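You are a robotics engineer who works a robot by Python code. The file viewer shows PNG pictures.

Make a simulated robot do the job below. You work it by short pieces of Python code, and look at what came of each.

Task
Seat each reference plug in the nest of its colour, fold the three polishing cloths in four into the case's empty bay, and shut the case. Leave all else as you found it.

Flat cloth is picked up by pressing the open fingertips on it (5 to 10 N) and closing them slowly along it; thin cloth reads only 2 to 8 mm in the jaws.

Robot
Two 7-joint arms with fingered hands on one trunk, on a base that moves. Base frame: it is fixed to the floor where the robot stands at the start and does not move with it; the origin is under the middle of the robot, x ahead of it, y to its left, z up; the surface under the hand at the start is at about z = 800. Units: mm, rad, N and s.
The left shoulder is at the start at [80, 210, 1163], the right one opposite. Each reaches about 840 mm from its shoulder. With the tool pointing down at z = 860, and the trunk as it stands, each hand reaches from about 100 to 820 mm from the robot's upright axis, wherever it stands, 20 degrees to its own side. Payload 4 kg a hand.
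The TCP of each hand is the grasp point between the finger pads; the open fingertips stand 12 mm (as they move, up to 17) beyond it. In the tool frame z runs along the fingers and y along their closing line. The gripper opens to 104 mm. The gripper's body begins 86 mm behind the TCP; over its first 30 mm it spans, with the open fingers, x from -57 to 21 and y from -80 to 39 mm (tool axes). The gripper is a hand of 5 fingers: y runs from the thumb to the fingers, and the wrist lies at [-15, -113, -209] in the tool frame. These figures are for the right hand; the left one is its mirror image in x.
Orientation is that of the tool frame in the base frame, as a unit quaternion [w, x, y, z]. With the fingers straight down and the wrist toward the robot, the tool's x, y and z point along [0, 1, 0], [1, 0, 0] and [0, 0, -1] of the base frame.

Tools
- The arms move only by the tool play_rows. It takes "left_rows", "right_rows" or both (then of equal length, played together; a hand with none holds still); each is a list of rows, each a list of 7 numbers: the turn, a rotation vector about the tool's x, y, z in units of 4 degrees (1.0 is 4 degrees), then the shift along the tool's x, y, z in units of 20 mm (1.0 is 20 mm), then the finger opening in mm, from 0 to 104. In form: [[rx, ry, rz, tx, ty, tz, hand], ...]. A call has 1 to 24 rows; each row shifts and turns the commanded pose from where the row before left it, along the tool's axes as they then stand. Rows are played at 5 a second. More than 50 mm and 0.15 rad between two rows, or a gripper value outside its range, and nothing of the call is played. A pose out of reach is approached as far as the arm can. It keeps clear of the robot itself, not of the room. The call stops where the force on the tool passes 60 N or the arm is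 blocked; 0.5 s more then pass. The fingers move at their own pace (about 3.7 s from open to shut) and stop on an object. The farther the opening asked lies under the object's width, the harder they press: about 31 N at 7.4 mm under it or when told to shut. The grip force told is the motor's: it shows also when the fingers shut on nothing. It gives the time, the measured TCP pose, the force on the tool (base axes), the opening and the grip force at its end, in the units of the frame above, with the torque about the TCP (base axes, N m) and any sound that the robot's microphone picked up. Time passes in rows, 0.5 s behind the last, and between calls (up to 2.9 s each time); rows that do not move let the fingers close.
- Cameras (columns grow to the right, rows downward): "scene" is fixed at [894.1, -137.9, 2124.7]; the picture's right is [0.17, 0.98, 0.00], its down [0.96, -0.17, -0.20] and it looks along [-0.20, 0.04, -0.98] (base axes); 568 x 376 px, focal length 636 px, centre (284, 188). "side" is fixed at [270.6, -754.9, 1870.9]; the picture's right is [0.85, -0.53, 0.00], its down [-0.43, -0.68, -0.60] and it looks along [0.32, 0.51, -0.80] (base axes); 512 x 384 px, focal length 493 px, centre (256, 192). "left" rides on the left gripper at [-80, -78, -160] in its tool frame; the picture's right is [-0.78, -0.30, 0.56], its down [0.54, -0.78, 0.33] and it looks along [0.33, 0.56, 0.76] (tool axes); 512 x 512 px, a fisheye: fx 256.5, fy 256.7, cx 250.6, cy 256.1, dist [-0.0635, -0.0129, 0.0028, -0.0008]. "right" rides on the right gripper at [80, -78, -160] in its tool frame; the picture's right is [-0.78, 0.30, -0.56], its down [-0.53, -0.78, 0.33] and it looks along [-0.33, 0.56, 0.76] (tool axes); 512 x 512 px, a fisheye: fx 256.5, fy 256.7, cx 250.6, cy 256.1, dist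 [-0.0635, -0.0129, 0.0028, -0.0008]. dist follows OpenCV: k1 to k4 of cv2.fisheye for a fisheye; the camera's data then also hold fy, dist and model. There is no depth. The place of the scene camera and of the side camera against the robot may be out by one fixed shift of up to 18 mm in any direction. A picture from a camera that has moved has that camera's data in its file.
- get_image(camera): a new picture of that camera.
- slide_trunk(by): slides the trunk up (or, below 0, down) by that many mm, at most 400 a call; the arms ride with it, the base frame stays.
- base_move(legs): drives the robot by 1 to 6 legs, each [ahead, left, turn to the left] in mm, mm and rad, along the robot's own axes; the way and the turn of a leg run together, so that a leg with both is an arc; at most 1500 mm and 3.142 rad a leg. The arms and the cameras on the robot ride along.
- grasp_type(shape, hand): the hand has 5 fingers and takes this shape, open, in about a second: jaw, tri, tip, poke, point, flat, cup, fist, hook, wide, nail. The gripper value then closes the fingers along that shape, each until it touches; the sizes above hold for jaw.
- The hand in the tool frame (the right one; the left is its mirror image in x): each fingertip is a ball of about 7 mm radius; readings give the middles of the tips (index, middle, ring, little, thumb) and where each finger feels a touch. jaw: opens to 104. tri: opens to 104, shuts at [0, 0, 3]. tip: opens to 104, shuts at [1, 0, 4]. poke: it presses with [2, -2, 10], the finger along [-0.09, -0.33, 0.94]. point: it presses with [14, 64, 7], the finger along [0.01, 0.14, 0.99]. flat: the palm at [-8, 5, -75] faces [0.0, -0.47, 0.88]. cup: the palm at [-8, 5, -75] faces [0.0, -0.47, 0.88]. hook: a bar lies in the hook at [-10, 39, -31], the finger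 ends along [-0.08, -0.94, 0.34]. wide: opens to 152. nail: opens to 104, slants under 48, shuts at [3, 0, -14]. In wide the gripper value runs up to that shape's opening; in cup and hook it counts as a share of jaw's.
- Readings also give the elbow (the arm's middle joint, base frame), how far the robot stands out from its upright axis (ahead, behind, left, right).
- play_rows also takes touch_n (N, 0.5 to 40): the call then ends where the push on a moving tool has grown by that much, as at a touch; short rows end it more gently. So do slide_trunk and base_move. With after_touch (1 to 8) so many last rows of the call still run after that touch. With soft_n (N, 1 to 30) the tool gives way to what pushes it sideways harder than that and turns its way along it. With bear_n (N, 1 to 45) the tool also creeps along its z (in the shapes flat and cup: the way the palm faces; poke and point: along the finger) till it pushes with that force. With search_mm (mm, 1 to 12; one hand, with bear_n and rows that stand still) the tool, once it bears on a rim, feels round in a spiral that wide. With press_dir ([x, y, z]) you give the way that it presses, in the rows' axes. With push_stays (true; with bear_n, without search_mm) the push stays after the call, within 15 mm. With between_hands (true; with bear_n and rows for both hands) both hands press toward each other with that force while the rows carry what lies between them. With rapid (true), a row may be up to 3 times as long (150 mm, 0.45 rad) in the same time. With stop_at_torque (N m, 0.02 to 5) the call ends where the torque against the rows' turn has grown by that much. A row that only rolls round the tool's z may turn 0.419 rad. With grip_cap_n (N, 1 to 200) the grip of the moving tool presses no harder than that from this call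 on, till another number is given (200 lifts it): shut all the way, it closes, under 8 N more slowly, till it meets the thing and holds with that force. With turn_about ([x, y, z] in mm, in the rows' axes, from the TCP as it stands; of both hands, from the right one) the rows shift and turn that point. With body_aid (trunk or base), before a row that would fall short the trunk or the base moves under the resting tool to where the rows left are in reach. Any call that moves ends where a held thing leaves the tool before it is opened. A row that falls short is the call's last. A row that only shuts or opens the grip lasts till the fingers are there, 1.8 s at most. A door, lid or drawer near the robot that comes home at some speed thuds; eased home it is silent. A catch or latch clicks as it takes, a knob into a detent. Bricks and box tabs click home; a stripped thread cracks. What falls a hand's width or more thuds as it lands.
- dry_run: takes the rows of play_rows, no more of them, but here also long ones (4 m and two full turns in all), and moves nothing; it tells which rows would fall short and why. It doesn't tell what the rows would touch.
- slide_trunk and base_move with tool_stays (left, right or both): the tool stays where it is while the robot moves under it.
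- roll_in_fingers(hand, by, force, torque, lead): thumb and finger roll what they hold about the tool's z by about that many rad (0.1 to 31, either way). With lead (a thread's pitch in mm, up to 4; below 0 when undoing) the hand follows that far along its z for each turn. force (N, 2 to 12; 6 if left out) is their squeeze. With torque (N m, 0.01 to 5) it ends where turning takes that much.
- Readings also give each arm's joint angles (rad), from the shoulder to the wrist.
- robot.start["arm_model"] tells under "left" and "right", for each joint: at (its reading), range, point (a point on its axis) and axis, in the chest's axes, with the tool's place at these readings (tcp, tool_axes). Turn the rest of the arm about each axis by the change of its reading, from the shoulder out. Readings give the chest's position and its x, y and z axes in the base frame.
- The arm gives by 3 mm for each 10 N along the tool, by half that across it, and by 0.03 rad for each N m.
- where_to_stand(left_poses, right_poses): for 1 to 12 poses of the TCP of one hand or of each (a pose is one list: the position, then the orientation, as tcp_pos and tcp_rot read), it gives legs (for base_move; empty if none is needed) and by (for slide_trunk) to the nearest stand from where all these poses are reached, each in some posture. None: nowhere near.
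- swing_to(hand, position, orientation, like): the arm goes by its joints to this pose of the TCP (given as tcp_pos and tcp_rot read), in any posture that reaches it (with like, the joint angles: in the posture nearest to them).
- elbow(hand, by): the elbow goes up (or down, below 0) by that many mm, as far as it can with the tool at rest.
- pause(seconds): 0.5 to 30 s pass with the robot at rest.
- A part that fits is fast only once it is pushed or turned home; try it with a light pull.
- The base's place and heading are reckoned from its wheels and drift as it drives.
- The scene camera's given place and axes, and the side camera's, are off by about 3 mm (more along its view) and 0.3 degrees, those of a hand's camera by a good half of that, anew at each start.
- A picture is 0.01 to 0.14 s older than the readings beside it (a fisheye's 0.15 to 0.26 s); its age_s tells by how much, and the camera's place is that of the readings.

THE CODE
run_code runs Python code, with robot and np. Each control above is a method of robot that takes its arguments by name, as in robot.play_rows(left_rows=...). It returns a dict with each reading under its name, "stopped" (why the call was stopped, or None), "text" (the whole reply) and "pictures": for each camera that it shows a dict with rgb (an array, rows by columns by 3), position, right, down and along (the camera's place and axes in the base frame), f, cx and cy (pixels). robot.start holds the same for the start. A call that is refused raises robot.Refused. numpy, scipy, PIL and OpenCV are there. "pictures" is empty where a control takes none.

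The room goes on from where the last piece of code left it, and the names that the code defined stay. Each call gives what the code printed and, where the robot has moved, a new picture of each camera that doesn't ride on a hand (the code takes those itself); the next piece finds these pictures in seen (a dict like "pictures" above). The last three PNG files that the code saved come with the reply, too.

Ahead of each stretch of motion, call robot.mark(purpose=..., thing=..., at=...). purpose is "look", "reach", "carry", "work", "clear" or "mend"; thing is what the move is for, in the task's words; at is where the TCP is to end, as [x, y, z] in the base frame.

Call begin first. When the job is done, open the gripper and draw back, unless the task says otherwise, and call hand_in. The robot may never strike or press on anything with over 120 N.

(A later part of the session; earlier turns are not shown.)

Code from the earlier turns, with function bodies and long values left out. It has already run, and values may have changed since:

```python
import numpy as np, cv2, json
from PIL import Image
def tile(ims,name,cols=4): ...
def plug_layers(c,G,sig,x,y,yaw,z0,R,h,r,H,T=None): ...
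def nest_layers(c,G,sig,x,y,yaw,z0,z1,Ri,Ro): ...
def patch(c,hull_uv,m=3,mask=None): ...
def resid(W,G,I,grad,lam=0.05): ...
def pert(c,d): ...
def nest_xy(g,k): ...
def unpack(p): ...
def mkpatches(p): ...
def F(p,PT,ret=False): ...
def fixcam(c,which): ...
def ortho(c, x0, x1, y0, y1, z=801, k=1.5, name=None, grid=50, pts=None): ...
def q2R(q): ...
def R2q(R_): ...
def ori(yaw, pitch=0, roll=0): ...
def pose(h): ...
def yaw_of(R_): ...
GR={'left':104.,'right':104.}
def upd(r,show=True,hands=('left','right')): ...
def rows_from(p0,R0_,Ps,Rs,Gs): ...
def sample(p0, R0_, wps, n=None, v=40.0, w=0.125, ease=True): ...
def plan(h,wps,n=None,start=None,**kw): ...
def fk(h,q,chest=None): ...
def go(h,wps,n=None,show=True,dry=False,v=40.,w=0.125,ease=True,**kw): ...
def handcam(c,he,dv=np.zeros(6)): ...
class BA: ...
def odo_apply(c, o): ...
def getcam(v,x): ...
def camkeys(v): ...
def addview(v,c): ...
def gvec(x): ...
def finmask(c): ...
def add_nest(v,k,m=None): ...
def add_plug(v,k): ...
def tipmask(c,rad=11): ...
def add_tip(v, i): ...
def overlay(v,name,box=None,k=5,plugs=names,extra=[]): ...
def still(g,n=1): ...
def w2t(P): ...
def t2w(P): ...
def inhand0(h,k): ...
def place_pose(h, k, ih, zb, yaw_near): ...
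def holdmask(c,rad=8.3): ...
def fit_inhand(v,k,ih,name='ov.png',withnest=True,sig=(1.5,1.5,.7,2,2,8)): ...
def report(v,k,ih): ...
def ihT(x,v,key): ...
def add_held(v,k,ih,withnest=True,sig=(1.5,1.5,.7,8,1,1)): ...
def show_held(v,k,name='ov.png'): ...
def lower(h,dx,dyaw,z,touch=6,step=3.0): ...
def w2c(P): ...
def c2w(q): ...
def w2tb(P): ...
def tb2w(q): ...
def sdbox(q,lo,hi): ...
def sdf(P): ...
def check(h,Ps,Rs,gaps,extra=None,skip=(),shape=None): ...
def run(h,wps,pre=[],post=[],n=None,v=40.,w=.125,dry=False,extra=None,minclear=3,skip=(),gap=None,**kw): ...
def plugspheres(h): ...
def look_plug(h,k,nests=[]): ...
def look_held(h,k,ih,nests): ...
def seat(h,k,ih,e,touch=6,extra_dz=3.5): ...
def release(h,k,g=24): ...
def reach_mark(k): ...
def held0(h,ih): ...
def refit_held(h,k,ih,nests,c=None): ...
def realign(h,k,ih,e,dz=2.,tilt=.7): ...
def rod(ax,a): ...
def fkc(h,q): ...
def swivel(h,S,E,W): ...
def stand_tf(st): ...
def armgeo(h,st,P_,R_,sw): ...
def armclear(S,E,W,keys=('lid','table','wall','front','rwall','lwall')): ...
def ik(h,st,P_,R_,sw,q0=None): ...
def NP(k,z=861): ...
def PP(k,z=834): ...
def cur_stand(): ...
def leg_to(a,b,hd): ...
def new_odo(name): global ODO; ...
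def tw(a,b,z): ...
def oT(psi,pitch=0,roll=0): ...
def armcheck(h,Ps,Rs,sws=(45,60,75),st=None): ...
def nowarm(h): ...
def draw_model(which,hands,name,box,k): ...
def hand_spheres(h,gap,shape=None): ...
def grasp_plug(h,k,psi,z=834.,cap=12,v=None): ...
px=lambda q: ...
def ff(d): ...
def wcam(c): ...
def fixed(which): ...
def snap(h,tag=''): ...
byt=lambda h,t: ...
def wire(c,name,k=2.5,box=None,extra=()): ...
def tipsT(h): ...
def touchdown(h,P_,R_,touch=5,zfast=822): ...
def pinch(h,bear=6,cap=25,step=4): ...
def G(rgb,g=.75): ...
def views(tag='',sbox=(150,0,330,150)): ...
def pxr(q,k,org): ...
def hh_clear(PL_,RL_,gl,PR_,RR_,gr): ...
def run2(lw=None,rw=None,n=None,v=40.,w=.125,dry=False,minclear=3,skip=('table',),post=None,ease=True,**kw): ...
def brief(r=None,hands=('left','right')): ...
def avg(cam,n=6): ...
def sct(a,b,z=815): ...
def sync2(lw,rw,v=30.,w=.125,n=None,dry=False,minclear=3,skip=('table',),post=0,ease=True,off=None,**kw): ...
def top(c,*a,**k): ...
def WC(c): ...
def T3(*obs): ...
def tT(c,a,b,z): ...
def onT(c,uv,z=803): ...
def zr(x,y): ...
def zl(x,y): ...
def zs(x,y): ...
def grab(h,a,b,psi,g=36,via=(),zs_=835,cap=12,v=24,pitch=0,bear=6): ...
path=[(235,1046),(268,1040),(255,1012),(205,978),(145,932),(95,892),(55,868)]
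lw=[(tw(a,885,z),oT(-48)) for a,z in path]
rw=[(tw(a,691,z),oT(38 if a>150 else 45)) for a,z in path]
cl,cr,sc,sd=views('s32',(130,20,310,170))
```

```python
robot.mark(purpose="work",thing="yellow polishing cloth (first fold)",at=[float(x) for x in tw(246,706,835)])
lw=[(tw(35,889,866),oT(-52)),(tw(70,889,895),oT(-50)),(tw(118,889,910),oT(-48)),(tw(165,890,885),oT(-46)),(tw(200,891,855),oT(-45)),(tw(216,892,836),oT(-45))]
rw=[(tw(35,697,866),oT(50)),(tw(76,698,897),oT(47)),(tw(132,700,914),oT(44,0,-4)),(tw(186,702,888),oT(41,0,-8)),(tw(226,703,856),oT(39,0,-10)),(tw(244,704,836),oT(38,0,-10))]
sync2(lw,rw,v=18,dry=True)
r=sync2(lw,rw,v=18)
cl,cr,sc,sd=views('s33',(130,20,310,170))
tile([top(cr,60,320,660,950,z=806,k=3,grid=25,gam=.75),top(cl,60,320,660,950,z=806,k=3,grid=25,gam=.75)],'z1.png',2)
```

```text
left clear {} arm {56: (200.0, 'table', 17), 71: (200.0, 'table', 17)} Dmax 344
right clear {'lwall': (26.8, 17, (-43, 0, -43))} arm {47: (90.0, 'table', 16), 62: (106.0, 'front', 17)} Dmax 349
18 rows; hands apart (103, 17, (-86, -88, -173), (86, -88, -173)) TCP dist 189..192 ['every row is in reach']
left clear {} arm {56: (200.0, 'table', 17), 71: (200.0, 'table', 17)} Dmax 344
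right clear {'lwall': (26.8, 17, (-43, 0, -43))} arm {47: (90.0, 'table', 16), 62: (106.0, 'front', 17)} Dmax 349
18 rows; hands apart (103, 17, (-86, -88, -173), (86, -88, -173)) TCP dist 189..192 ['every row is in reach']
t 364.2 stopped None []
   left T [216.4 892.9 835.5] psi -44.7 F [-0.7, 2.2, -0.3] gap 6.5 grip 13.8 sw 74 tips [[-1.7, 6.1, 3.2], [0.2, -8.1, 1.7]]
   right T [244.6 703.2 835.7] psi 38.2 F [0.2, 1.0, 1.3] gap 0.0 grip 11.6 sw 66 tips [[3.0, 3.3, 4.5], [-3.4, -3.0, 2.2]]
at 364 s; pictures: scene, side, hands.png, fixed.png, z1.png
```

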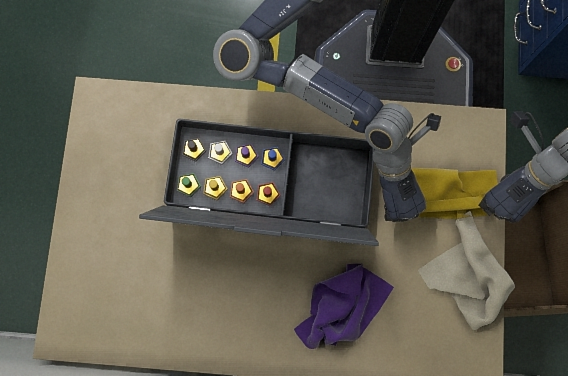

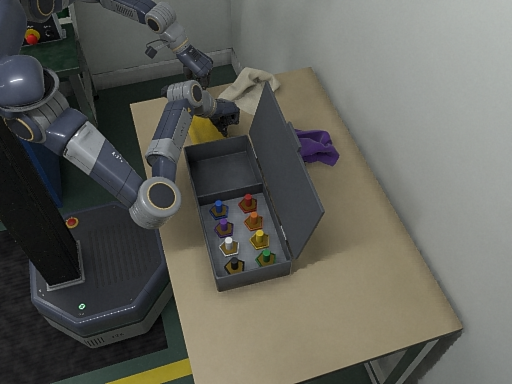

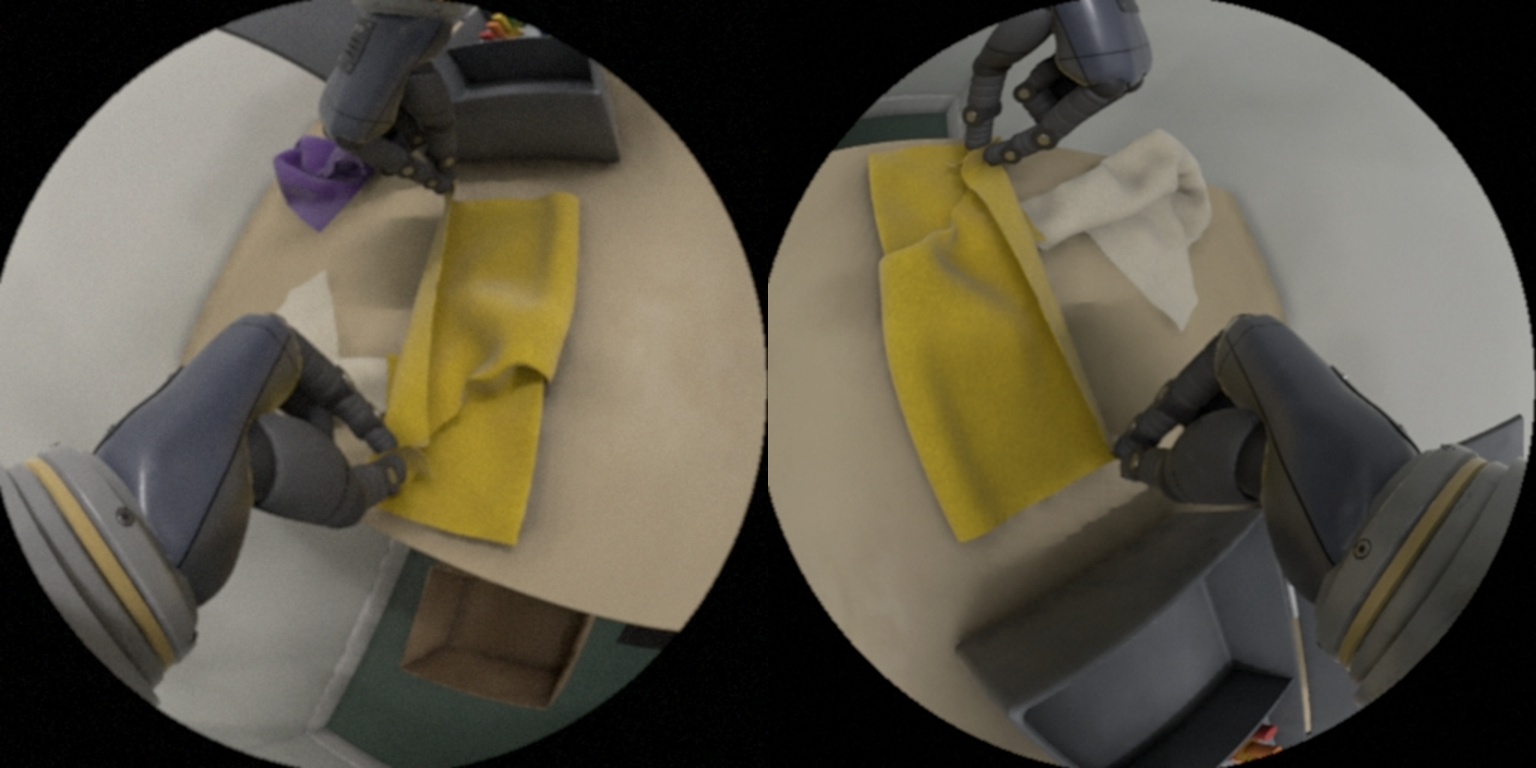

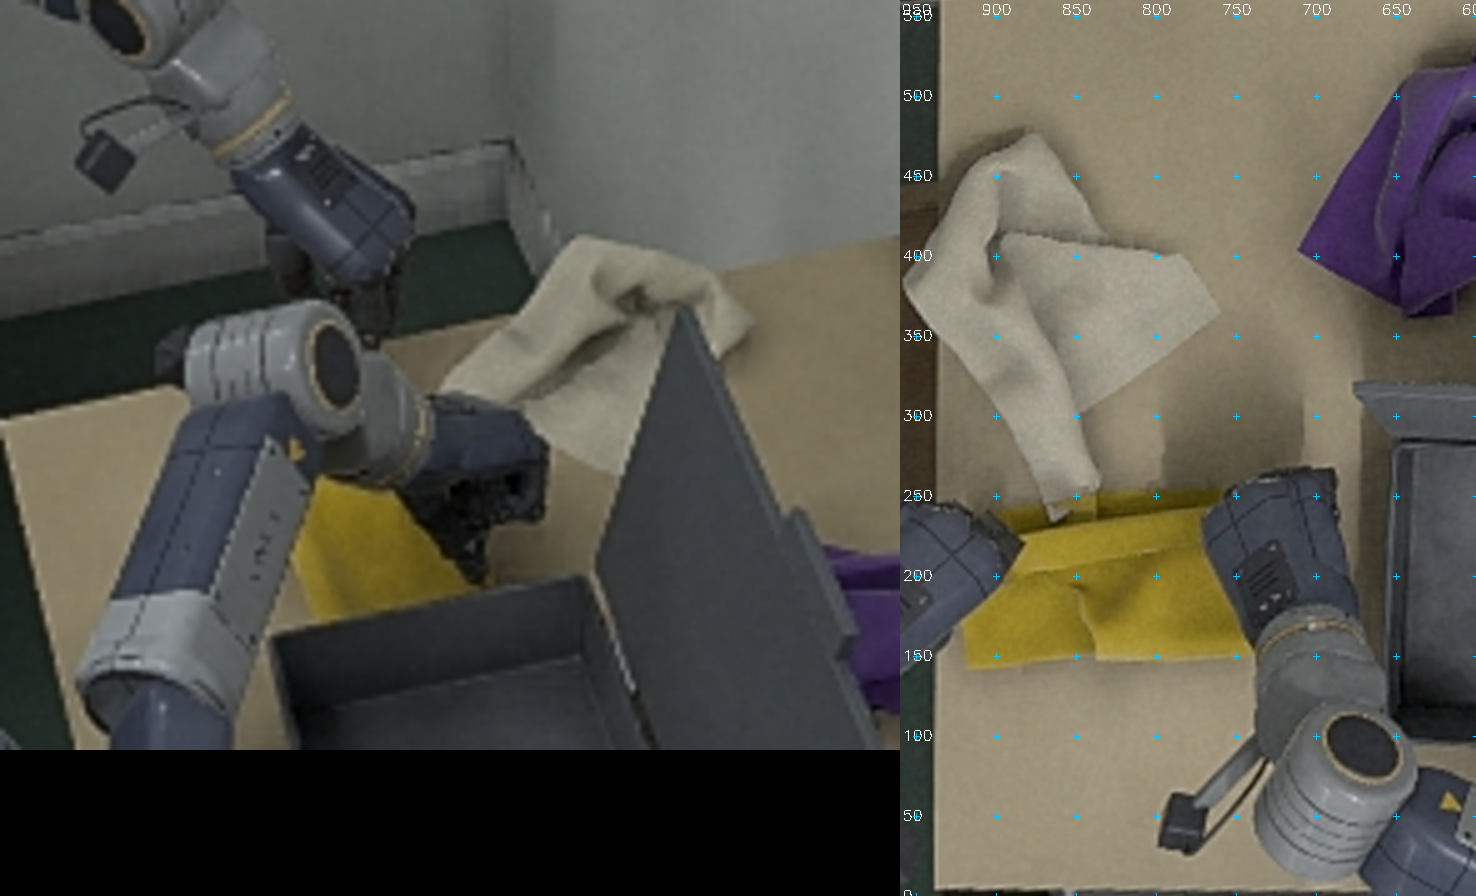

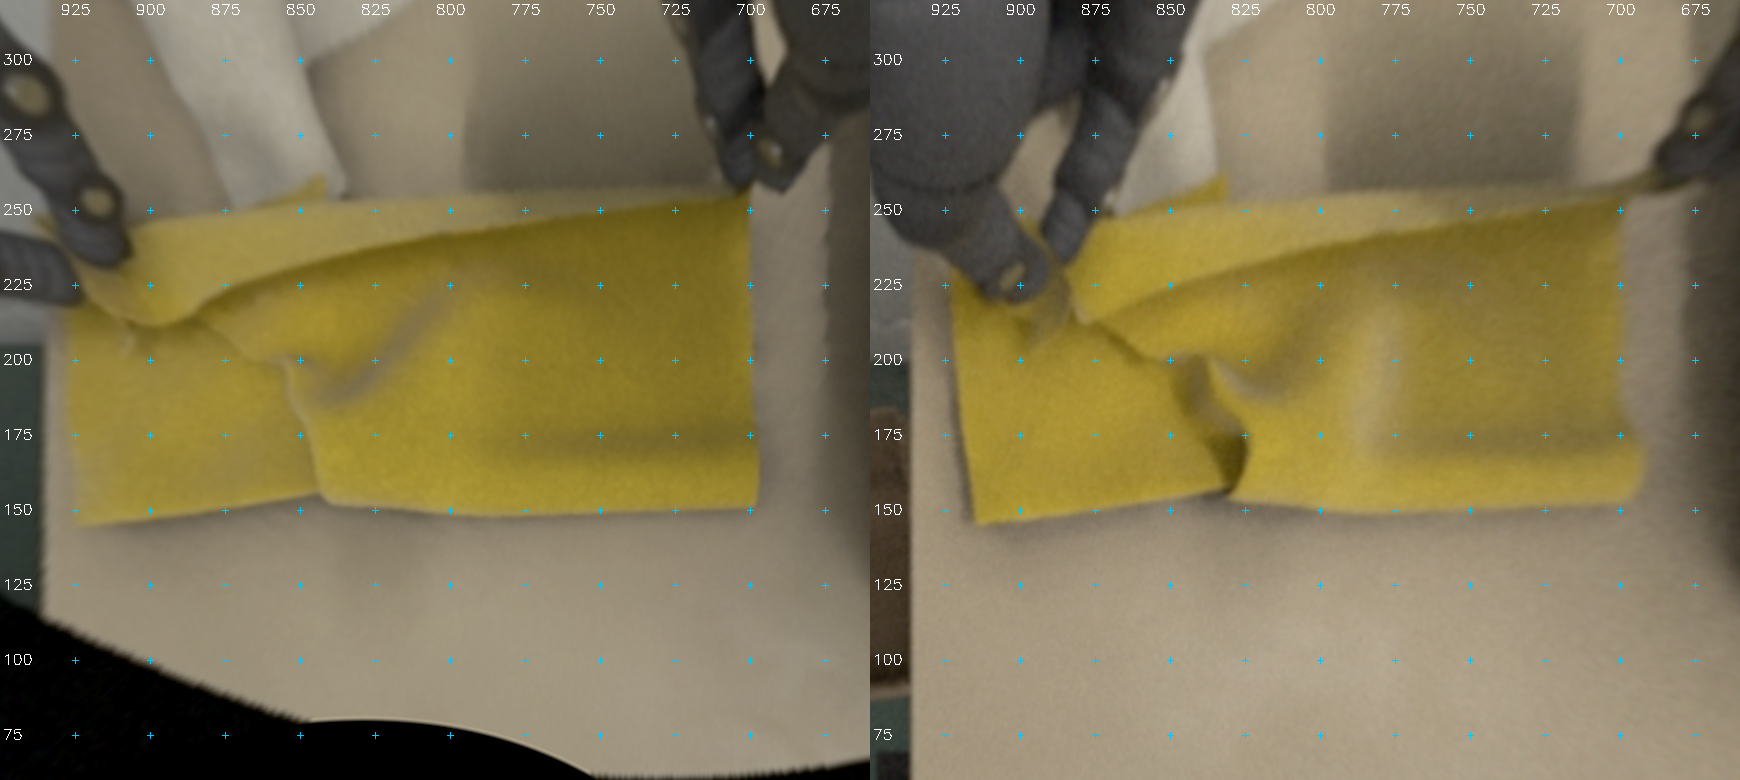

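```python
robot.mark(purpose="mend",thing="yellow polishing cloth (even the first fold)",at=[float(x) for x in tw(200,895,832)])
lw=[(tw(172,892,874),oT(-46)),(tw(122,891,890),oT(-47)),(tw(88,890,876),oT(-48)),(tw(124,892,886),oT(-46)),(tw(166,894,862),oT(-44)),(tw(200,895,832),oT(-42))]
rw=[(tw(196,702,880),oT(40,0,-6)),(tw(142,701,905),oT(43,0,-3)),(tw(104,700,896),oT(45)),(tw(142,701,904),oT(43,0,-4)),(tw(202,703,872),oT(40,0,-8)),(tw(246,705,832),oT(38,0,-10))]
r=sync2(lw,rw,v=18)
cl,cr,sc,sd=views('s34',(130,20,310,170))
tile([top(cr,60,320,660,950,z=806,k=3,grid=25,gam=.75),top(cl,60,320,660,950,z=806,k=3,grid=25,gam=.75)],'z1.png',2)
```

```text
left clear {} arm {59: (196.0, 'table', 20), 74: (196.0, 'table', 20)} Dmax 339
right clear {'lwall': (26.2, 20, (-43, 0, -43))} arm {51: (96.0, 'front', 20), 66: (112.0, 'front', 20)} Dmax 353
21 rows; hands apart (101, 20, (-86, -88, -173), (86, -88, -173)) TCP dist 192..195 ['every row is in reach']
t 368.8 stopped None []
   left T [200.  895.1 832.4] psi -42.3 F [-1.8, 2.1, 0.2] gap 6.5 grip 13.6 sw 74 tips [[-1.7, 6.1, 3.2], [0.2, -8.1, 1.7]]
   right T [245.3 705.6 831.9] psi 37.7 F [-0.1, 0.3, 1.8] gap 0.0 grip 12.1 sw 65 tips [[3.0, 3.3, 4.5], [-4.1, -3.8, 3.0]]
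at 369 s; pictures: scene, side, hands.png, fixed.png, z1.png
```

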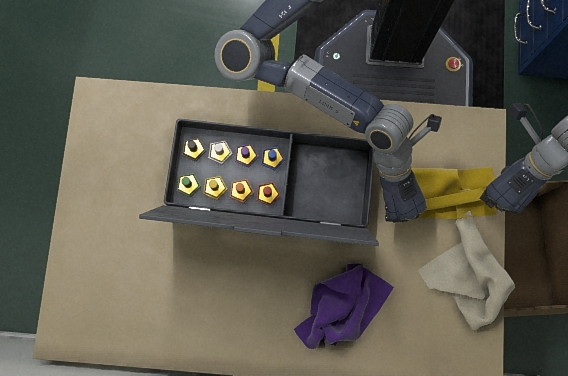

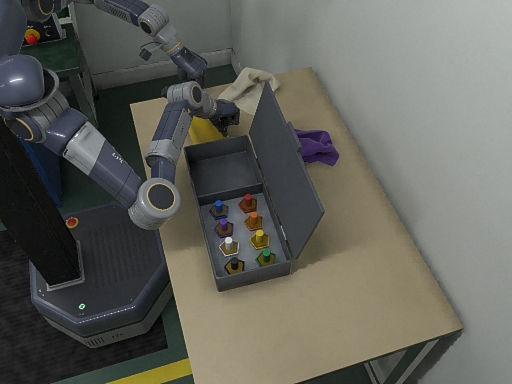

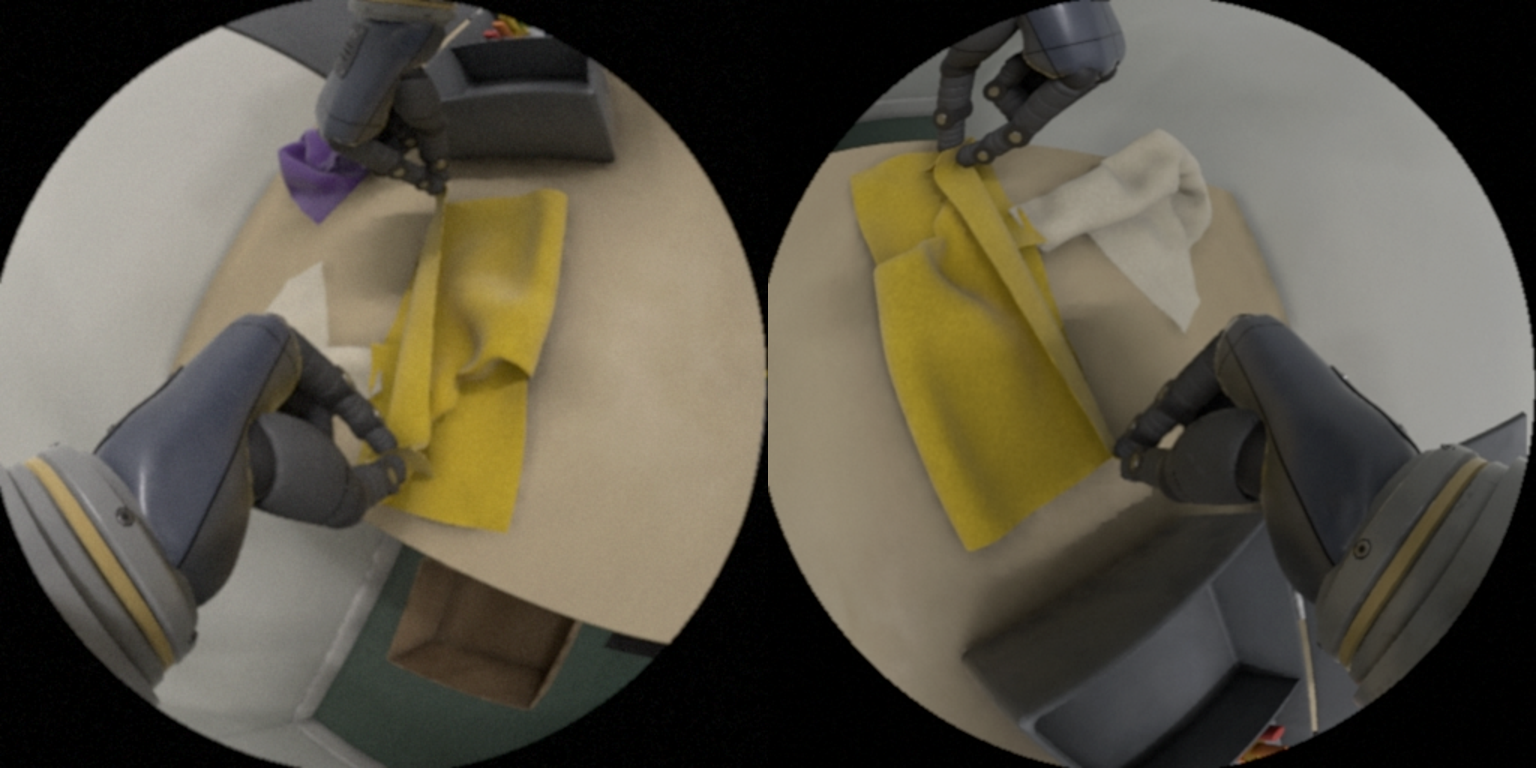

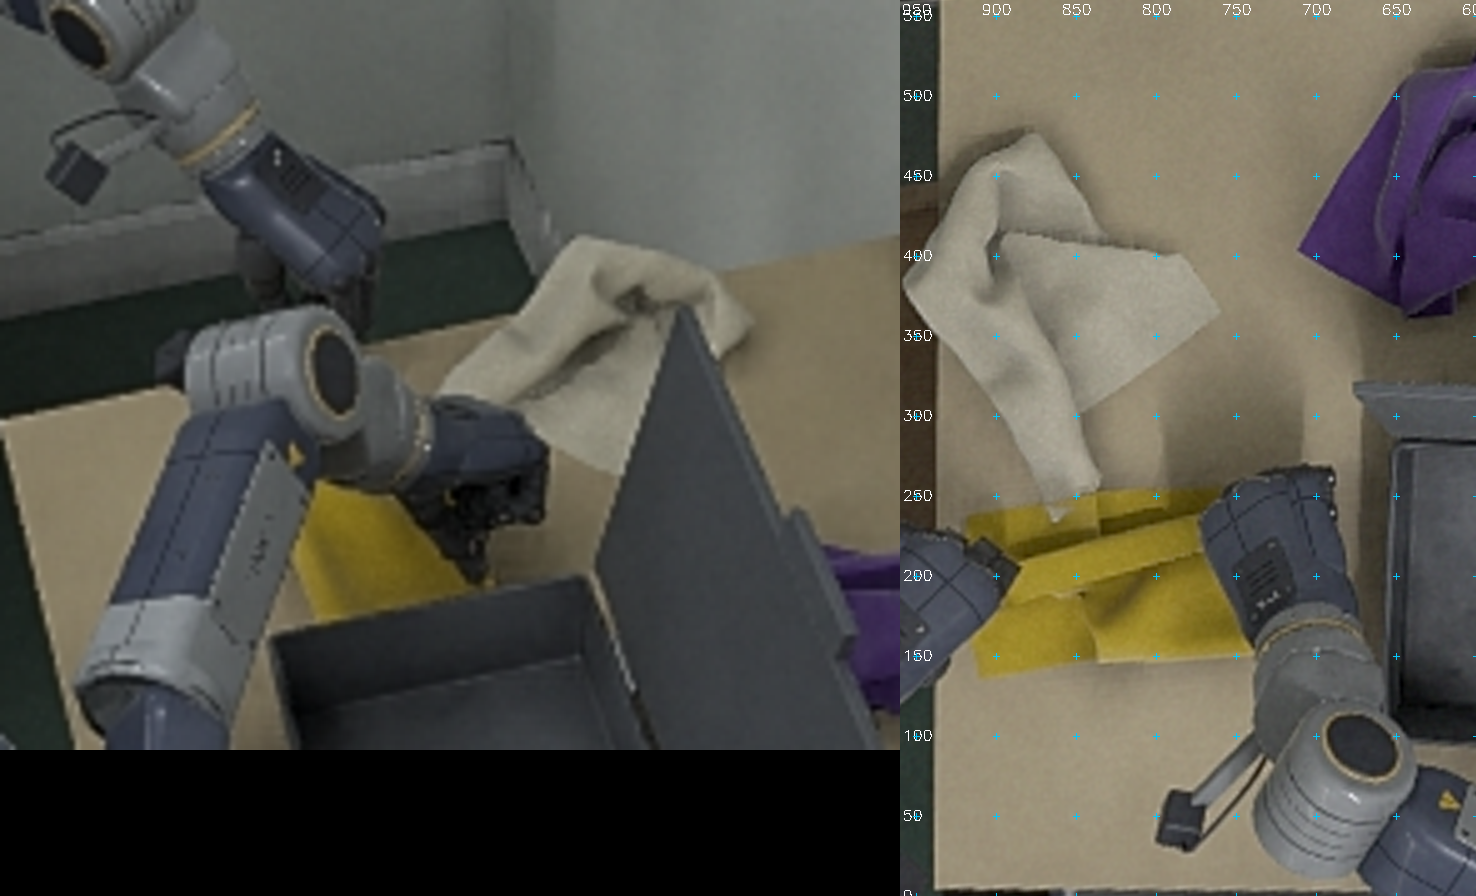

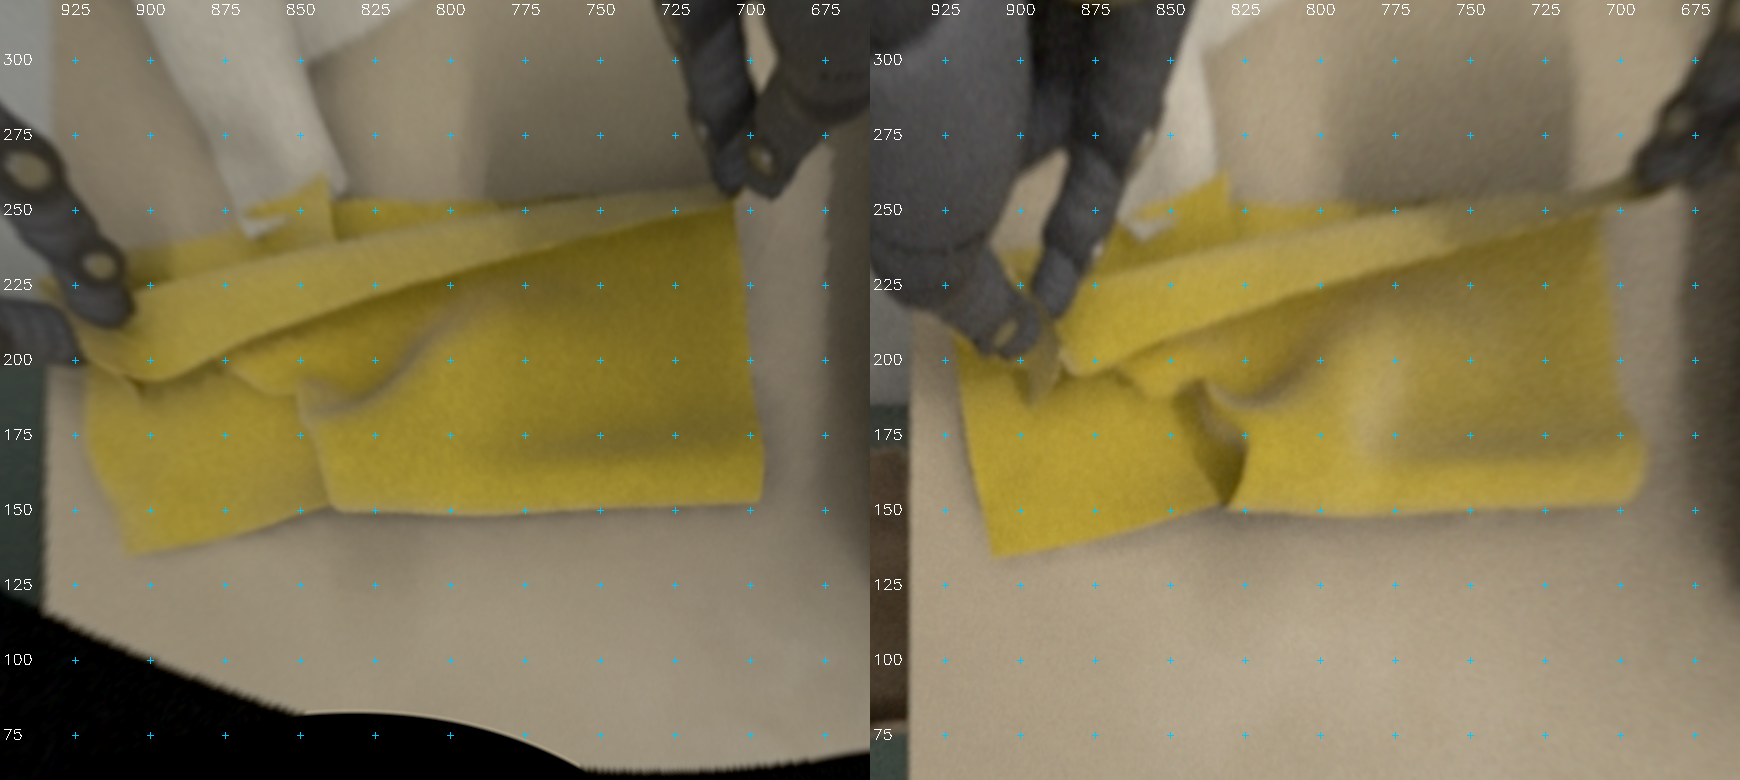

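```python
robot.mark(purpose="clear",thing="yellow polishing cloth",at=[float(x) for x in tw(200,900,890)])
r=sync2([(tw(202,896,823),oT(-42),0)],[(tw(248,705,823),oT(38,0,-10),0)],v=6,ease=False)
r=robot.play_rows(left_rows=still(30,4),right_rows=still(24,4)); GR.update(left=30,right=24); upd(r,False)
r=sync2([(tw(204,897,850),oT(-42),30),(tw(200,915,895),oT(-45),40)],[(tw(246,708,850),oT(38,0,-8),24),(tw(215,705,895),oT(45),40)],v=20)
cl,cr,sc,sd=views('s35',(130,20,310,170))
tile([top(cr,80,300,670,950,z=806,k=3,grid=25,gam=.75),top(cl,80,300,670,950,z=806,k=3,grid=25,gam=.75)],'z1.png',2)
```

```text
left clear {} arm {59: (188.0, 'table', 1), 74: (188.0, 'table', 1)} Dmax 332
right clear {'back': (28.8, 1, (-43, 0, -43)), 'lwall': (24.3, 1, (-43, 0, -43))} arm {50: (94.0, 'front', 1), 65: (109.0, 'front', 1)} Dmax 358
2 rows; hands apart (101, 0, (-86, -88, -173), (86, -88, -173)) TCP dist 196..196 ['every row is in reach']
t 369.7 stopped None []
   left T [201.7 896.4 823. ] psi -41.8 F [-0.5, 0.7, 0.1] gap 6.5 grip 14.5 sw 74 tips [[-1.7, 6.1, 3.2], [0.2, -8.1, 1.7]]
   right T [247.9 704.9 822.3] psi 38.2 F [0.8, 0.7, 1.8] gap 0.0 grip 11.9 sw 66 tips [[3.0, 3.3, 4.5], [-4.1, -3.8, 3.0]]
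left clear {} arm {59: (194.0, 'table', 0), 74: (194.0, 'table', 0)} Dmax 329
right clear {'lwall': (22.0, 0, (0, -45, -30))} arm {51: (94.0, 'front', 1), 66: (112.0, 'front', 0)} Dmax 356
7 rows; hands apart (101, 0, (-86, -88, -173), (86, -88, -173)) TCP dist 193..211 ['every row is in reach']
t 373.1 stopped None []
   left T [200.  914.7 894.7] psi -45.0 F [-1.2, 0.7, -0.2] gap 37.4 grip 0.1 sw 76 tips [[0.3, 26.5, 4.6], [0.2, -28.0, 2.9]]
   right T [215.1 704.8 895.1] psi 44.9 F [0.3, 0.4, 1.2] gap 40.3 grip 0.1 sw 65 tips [[0.1, 26.7, 4.2], [0.1, -27.3, 2.6]]
at 373 s; pictures: scene, side, hands.png, fixed.png, z1.png
```

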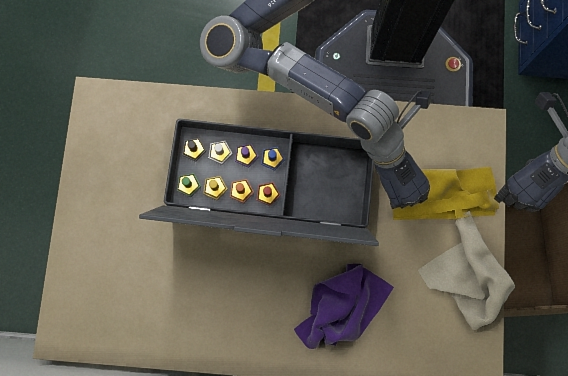

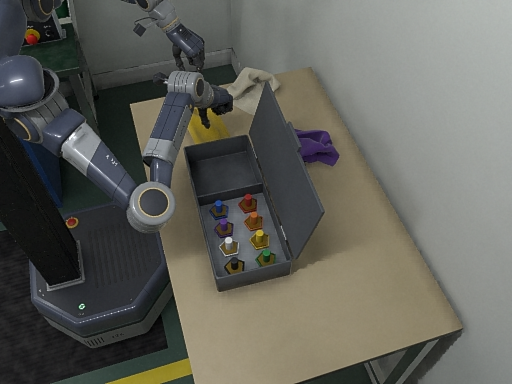

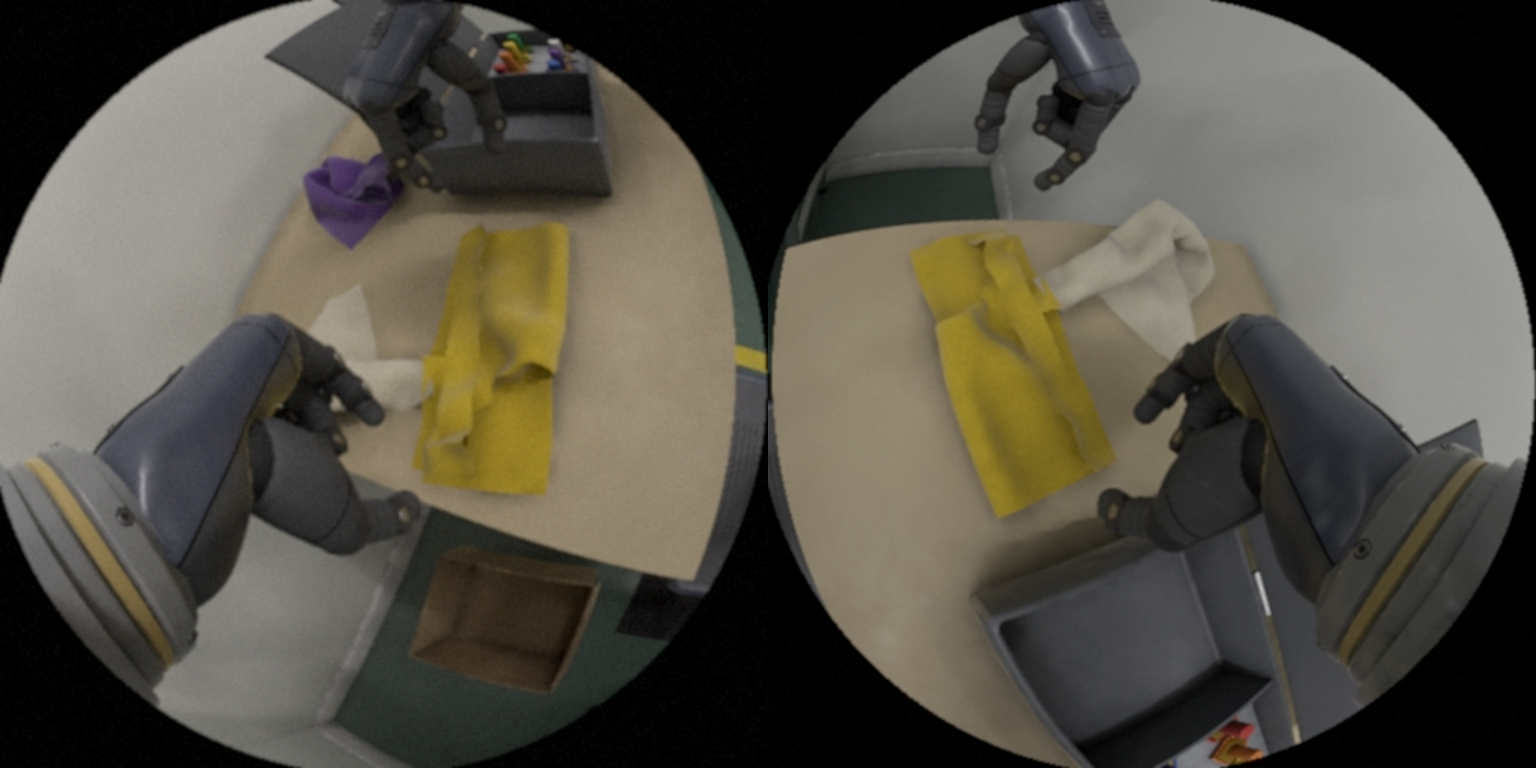

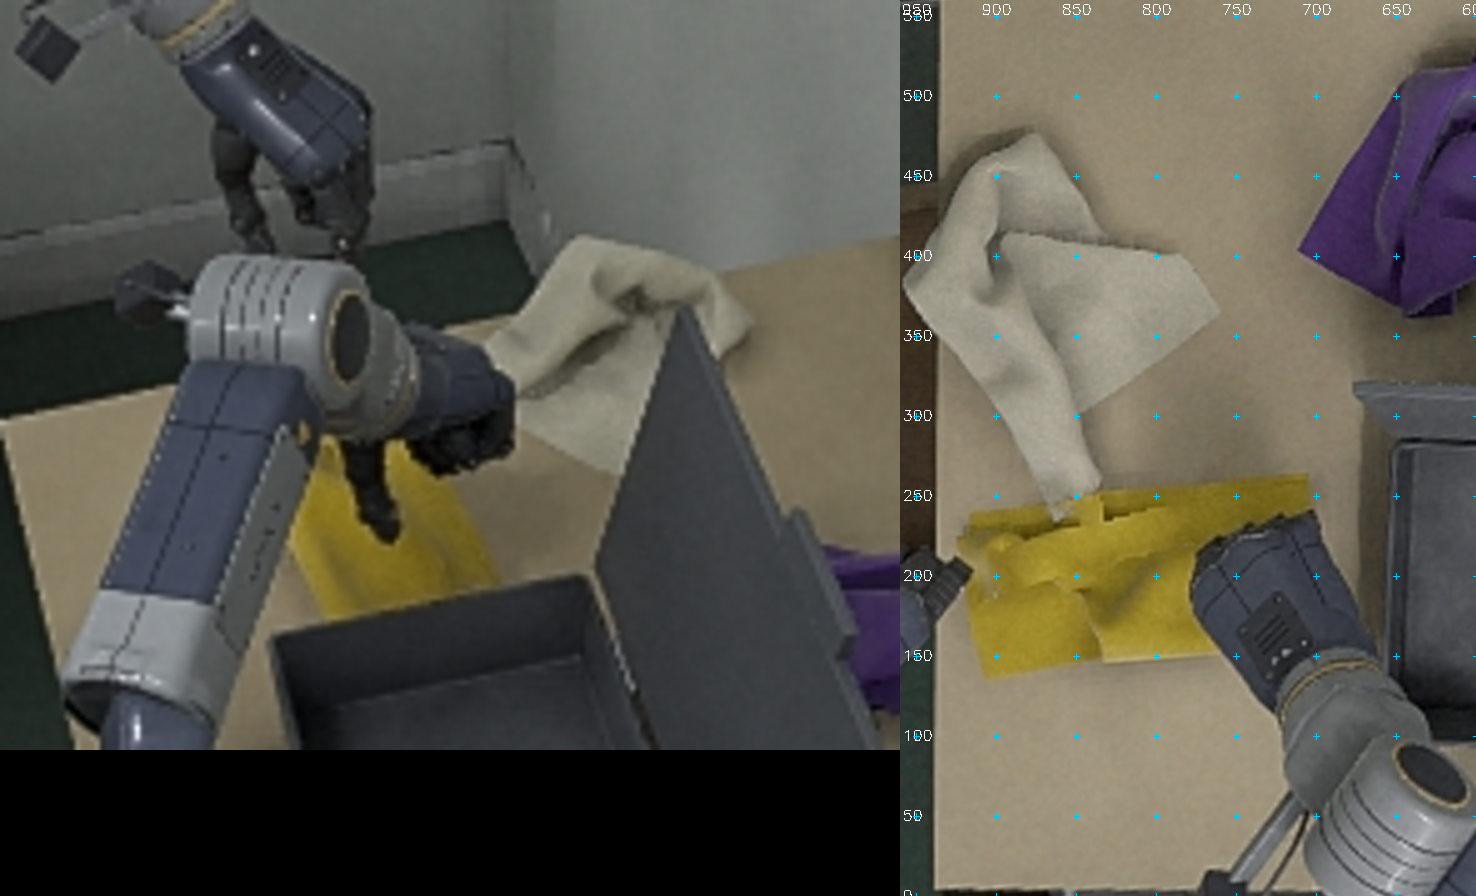

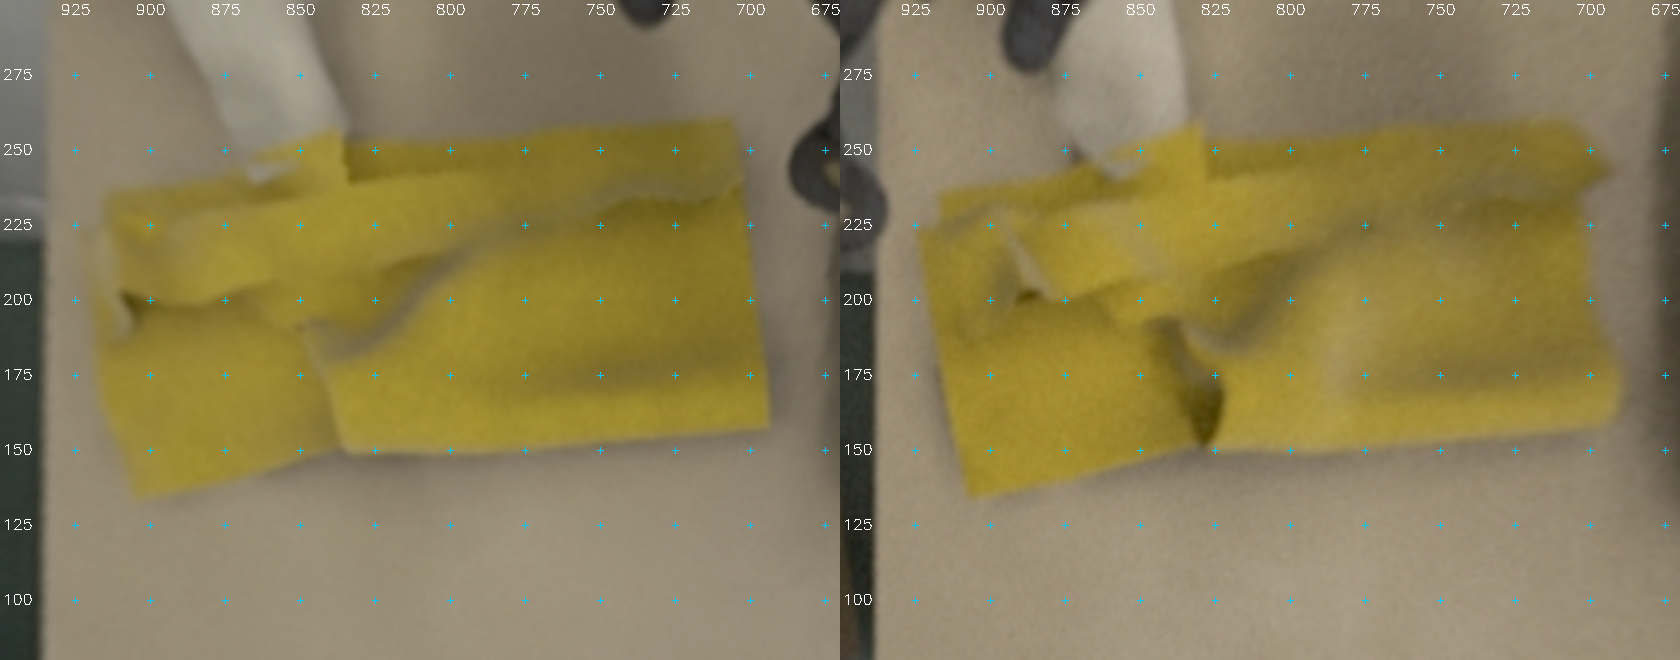

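```python
cl['rgb']=avg('left',5); cr['rgb']=avg('right',5); sc['rgb']=avg('scene',5)
def enh(im): 
    a=np.asarray(im).astype(float); g=a[...,:2].mean(2); lo,hi=np.percentile(g,2),np.percentile(g,99.5); return Image.fromarray(np.clip((a-lo*.8)/(hi-lo*.8)*235,0,255).astype(np.uint8))
t1=enh(Image.fromarray(cl['rgb']).crop((260,135,400,345)).resize((700,1050),Image.LANCZOS))
t2=enh(Image.fromarray(cr['rgb']).crop((85,140,245,350)).resize((800,1050),Image.LANCZOS))
T=Image.new('RGB',(1500,1050)); T.paste(t1,(0,0)); T.paste(t2,(700,0)); T.save('z1.png')
```

```text
at 373 s; pictures: z1.png
```

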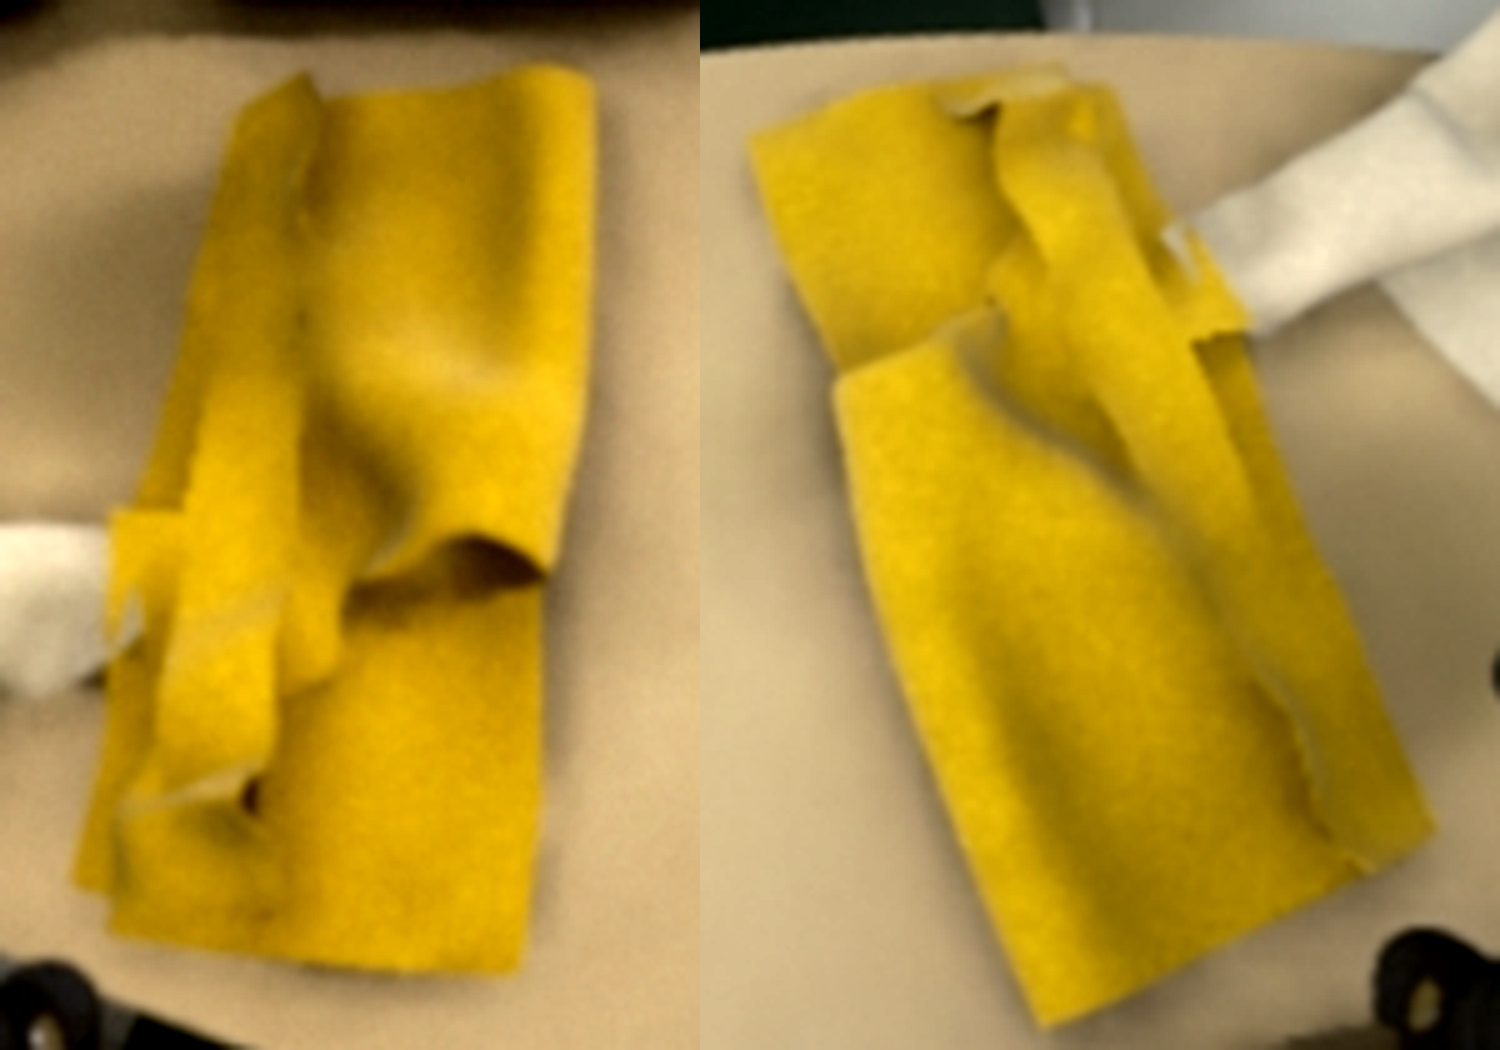

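```python
def zl(x,y): return (260+x/5-.4,135+y/5-.4)
def zr(x,y): return (85+(x-700)/5-.4,140+y/5-.4)
for nm,l,r_ in [('A',(305,72),(1378,872)),('B/apex',(243,110),(1437,828)),('loop front R',(592,85),(1043,1027)),('hem mid',(302,318),(1255,678)),('pleat',(548,572),(838,378)),('left fold',(517,972),(750,138)),('C',(73,885),(1113,88)),('apex L',(108,932),(1060,65)),('D',(280,865),(950,110)),('ridge',(250,778),(1000,105)),('link y',(112,513),(1252,325)),('link w',(140,635),(1163,232))]:
    print(nm,*T3((cl,zl(*l)),(cr,zr(*r_))))
```

```text
A [236.2 702.1 817. ] [-0.2 -0.  -0.1  0.1]
B/apex [259.6 706.7 807. ] [-0.8 -0.2 -0.6  0.3]
loop front R [158.7 693.6 803.6] [ 0.2 -0.   0.1 -0.1]
hem mid [242.7 755.9 775.5] [-1.4 -0.3 -1.2  0.5]
pleat [148.6 830.9 815.3] [-0.4 -0.1 -0.4  0.1]
left fold [134.5 906.9 803.5] [-0.1 -0.  -0.1  0. ]
C [238.4 917.3 801.8] [-0.1 -0.  -0.2  0.1]
apex L [223.9 924.5 804. ] [ 0.3  0.1  0.4 -0.1]
D [185.8 900.1 816.1] [ 0.1  0.   0.1 -0. ]
ridge [191.3 887.  833. ] [-0.6 -0.2 -0.8  0.2]
link y [253.1 833.1 813.7] [ 0.4  0.1  0.4 -0.2]
link w [235.4 860.4 814.6] [-0. -0. -0.  0.]
at 373 s; pictures: none, as the robot has not moved
```

```python
cl,cr,sc,sd=views('n1',(130,20,310,170))
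print(pose('left'),pose('right'))
```

```text
(array([734.1, 355.2, 894.7]), Rotation.from_matrix(array([[ 0.86,  0.51,  0.  ],
                            [ 0.51, -0.86, -0.  ],
                            [-0.  ,  0.  , -1.  ]]))) (array([697.6, 147.9, 895.1]), Rotation.from_matrix(array([[-0.51,  0.86,  0.01],
                            [ 0.86,  0.51, -0.  ],
                            [-0.01,  0.  , -1.  ]])))
at 373 s; pictures: hands.png, fixed.png
```

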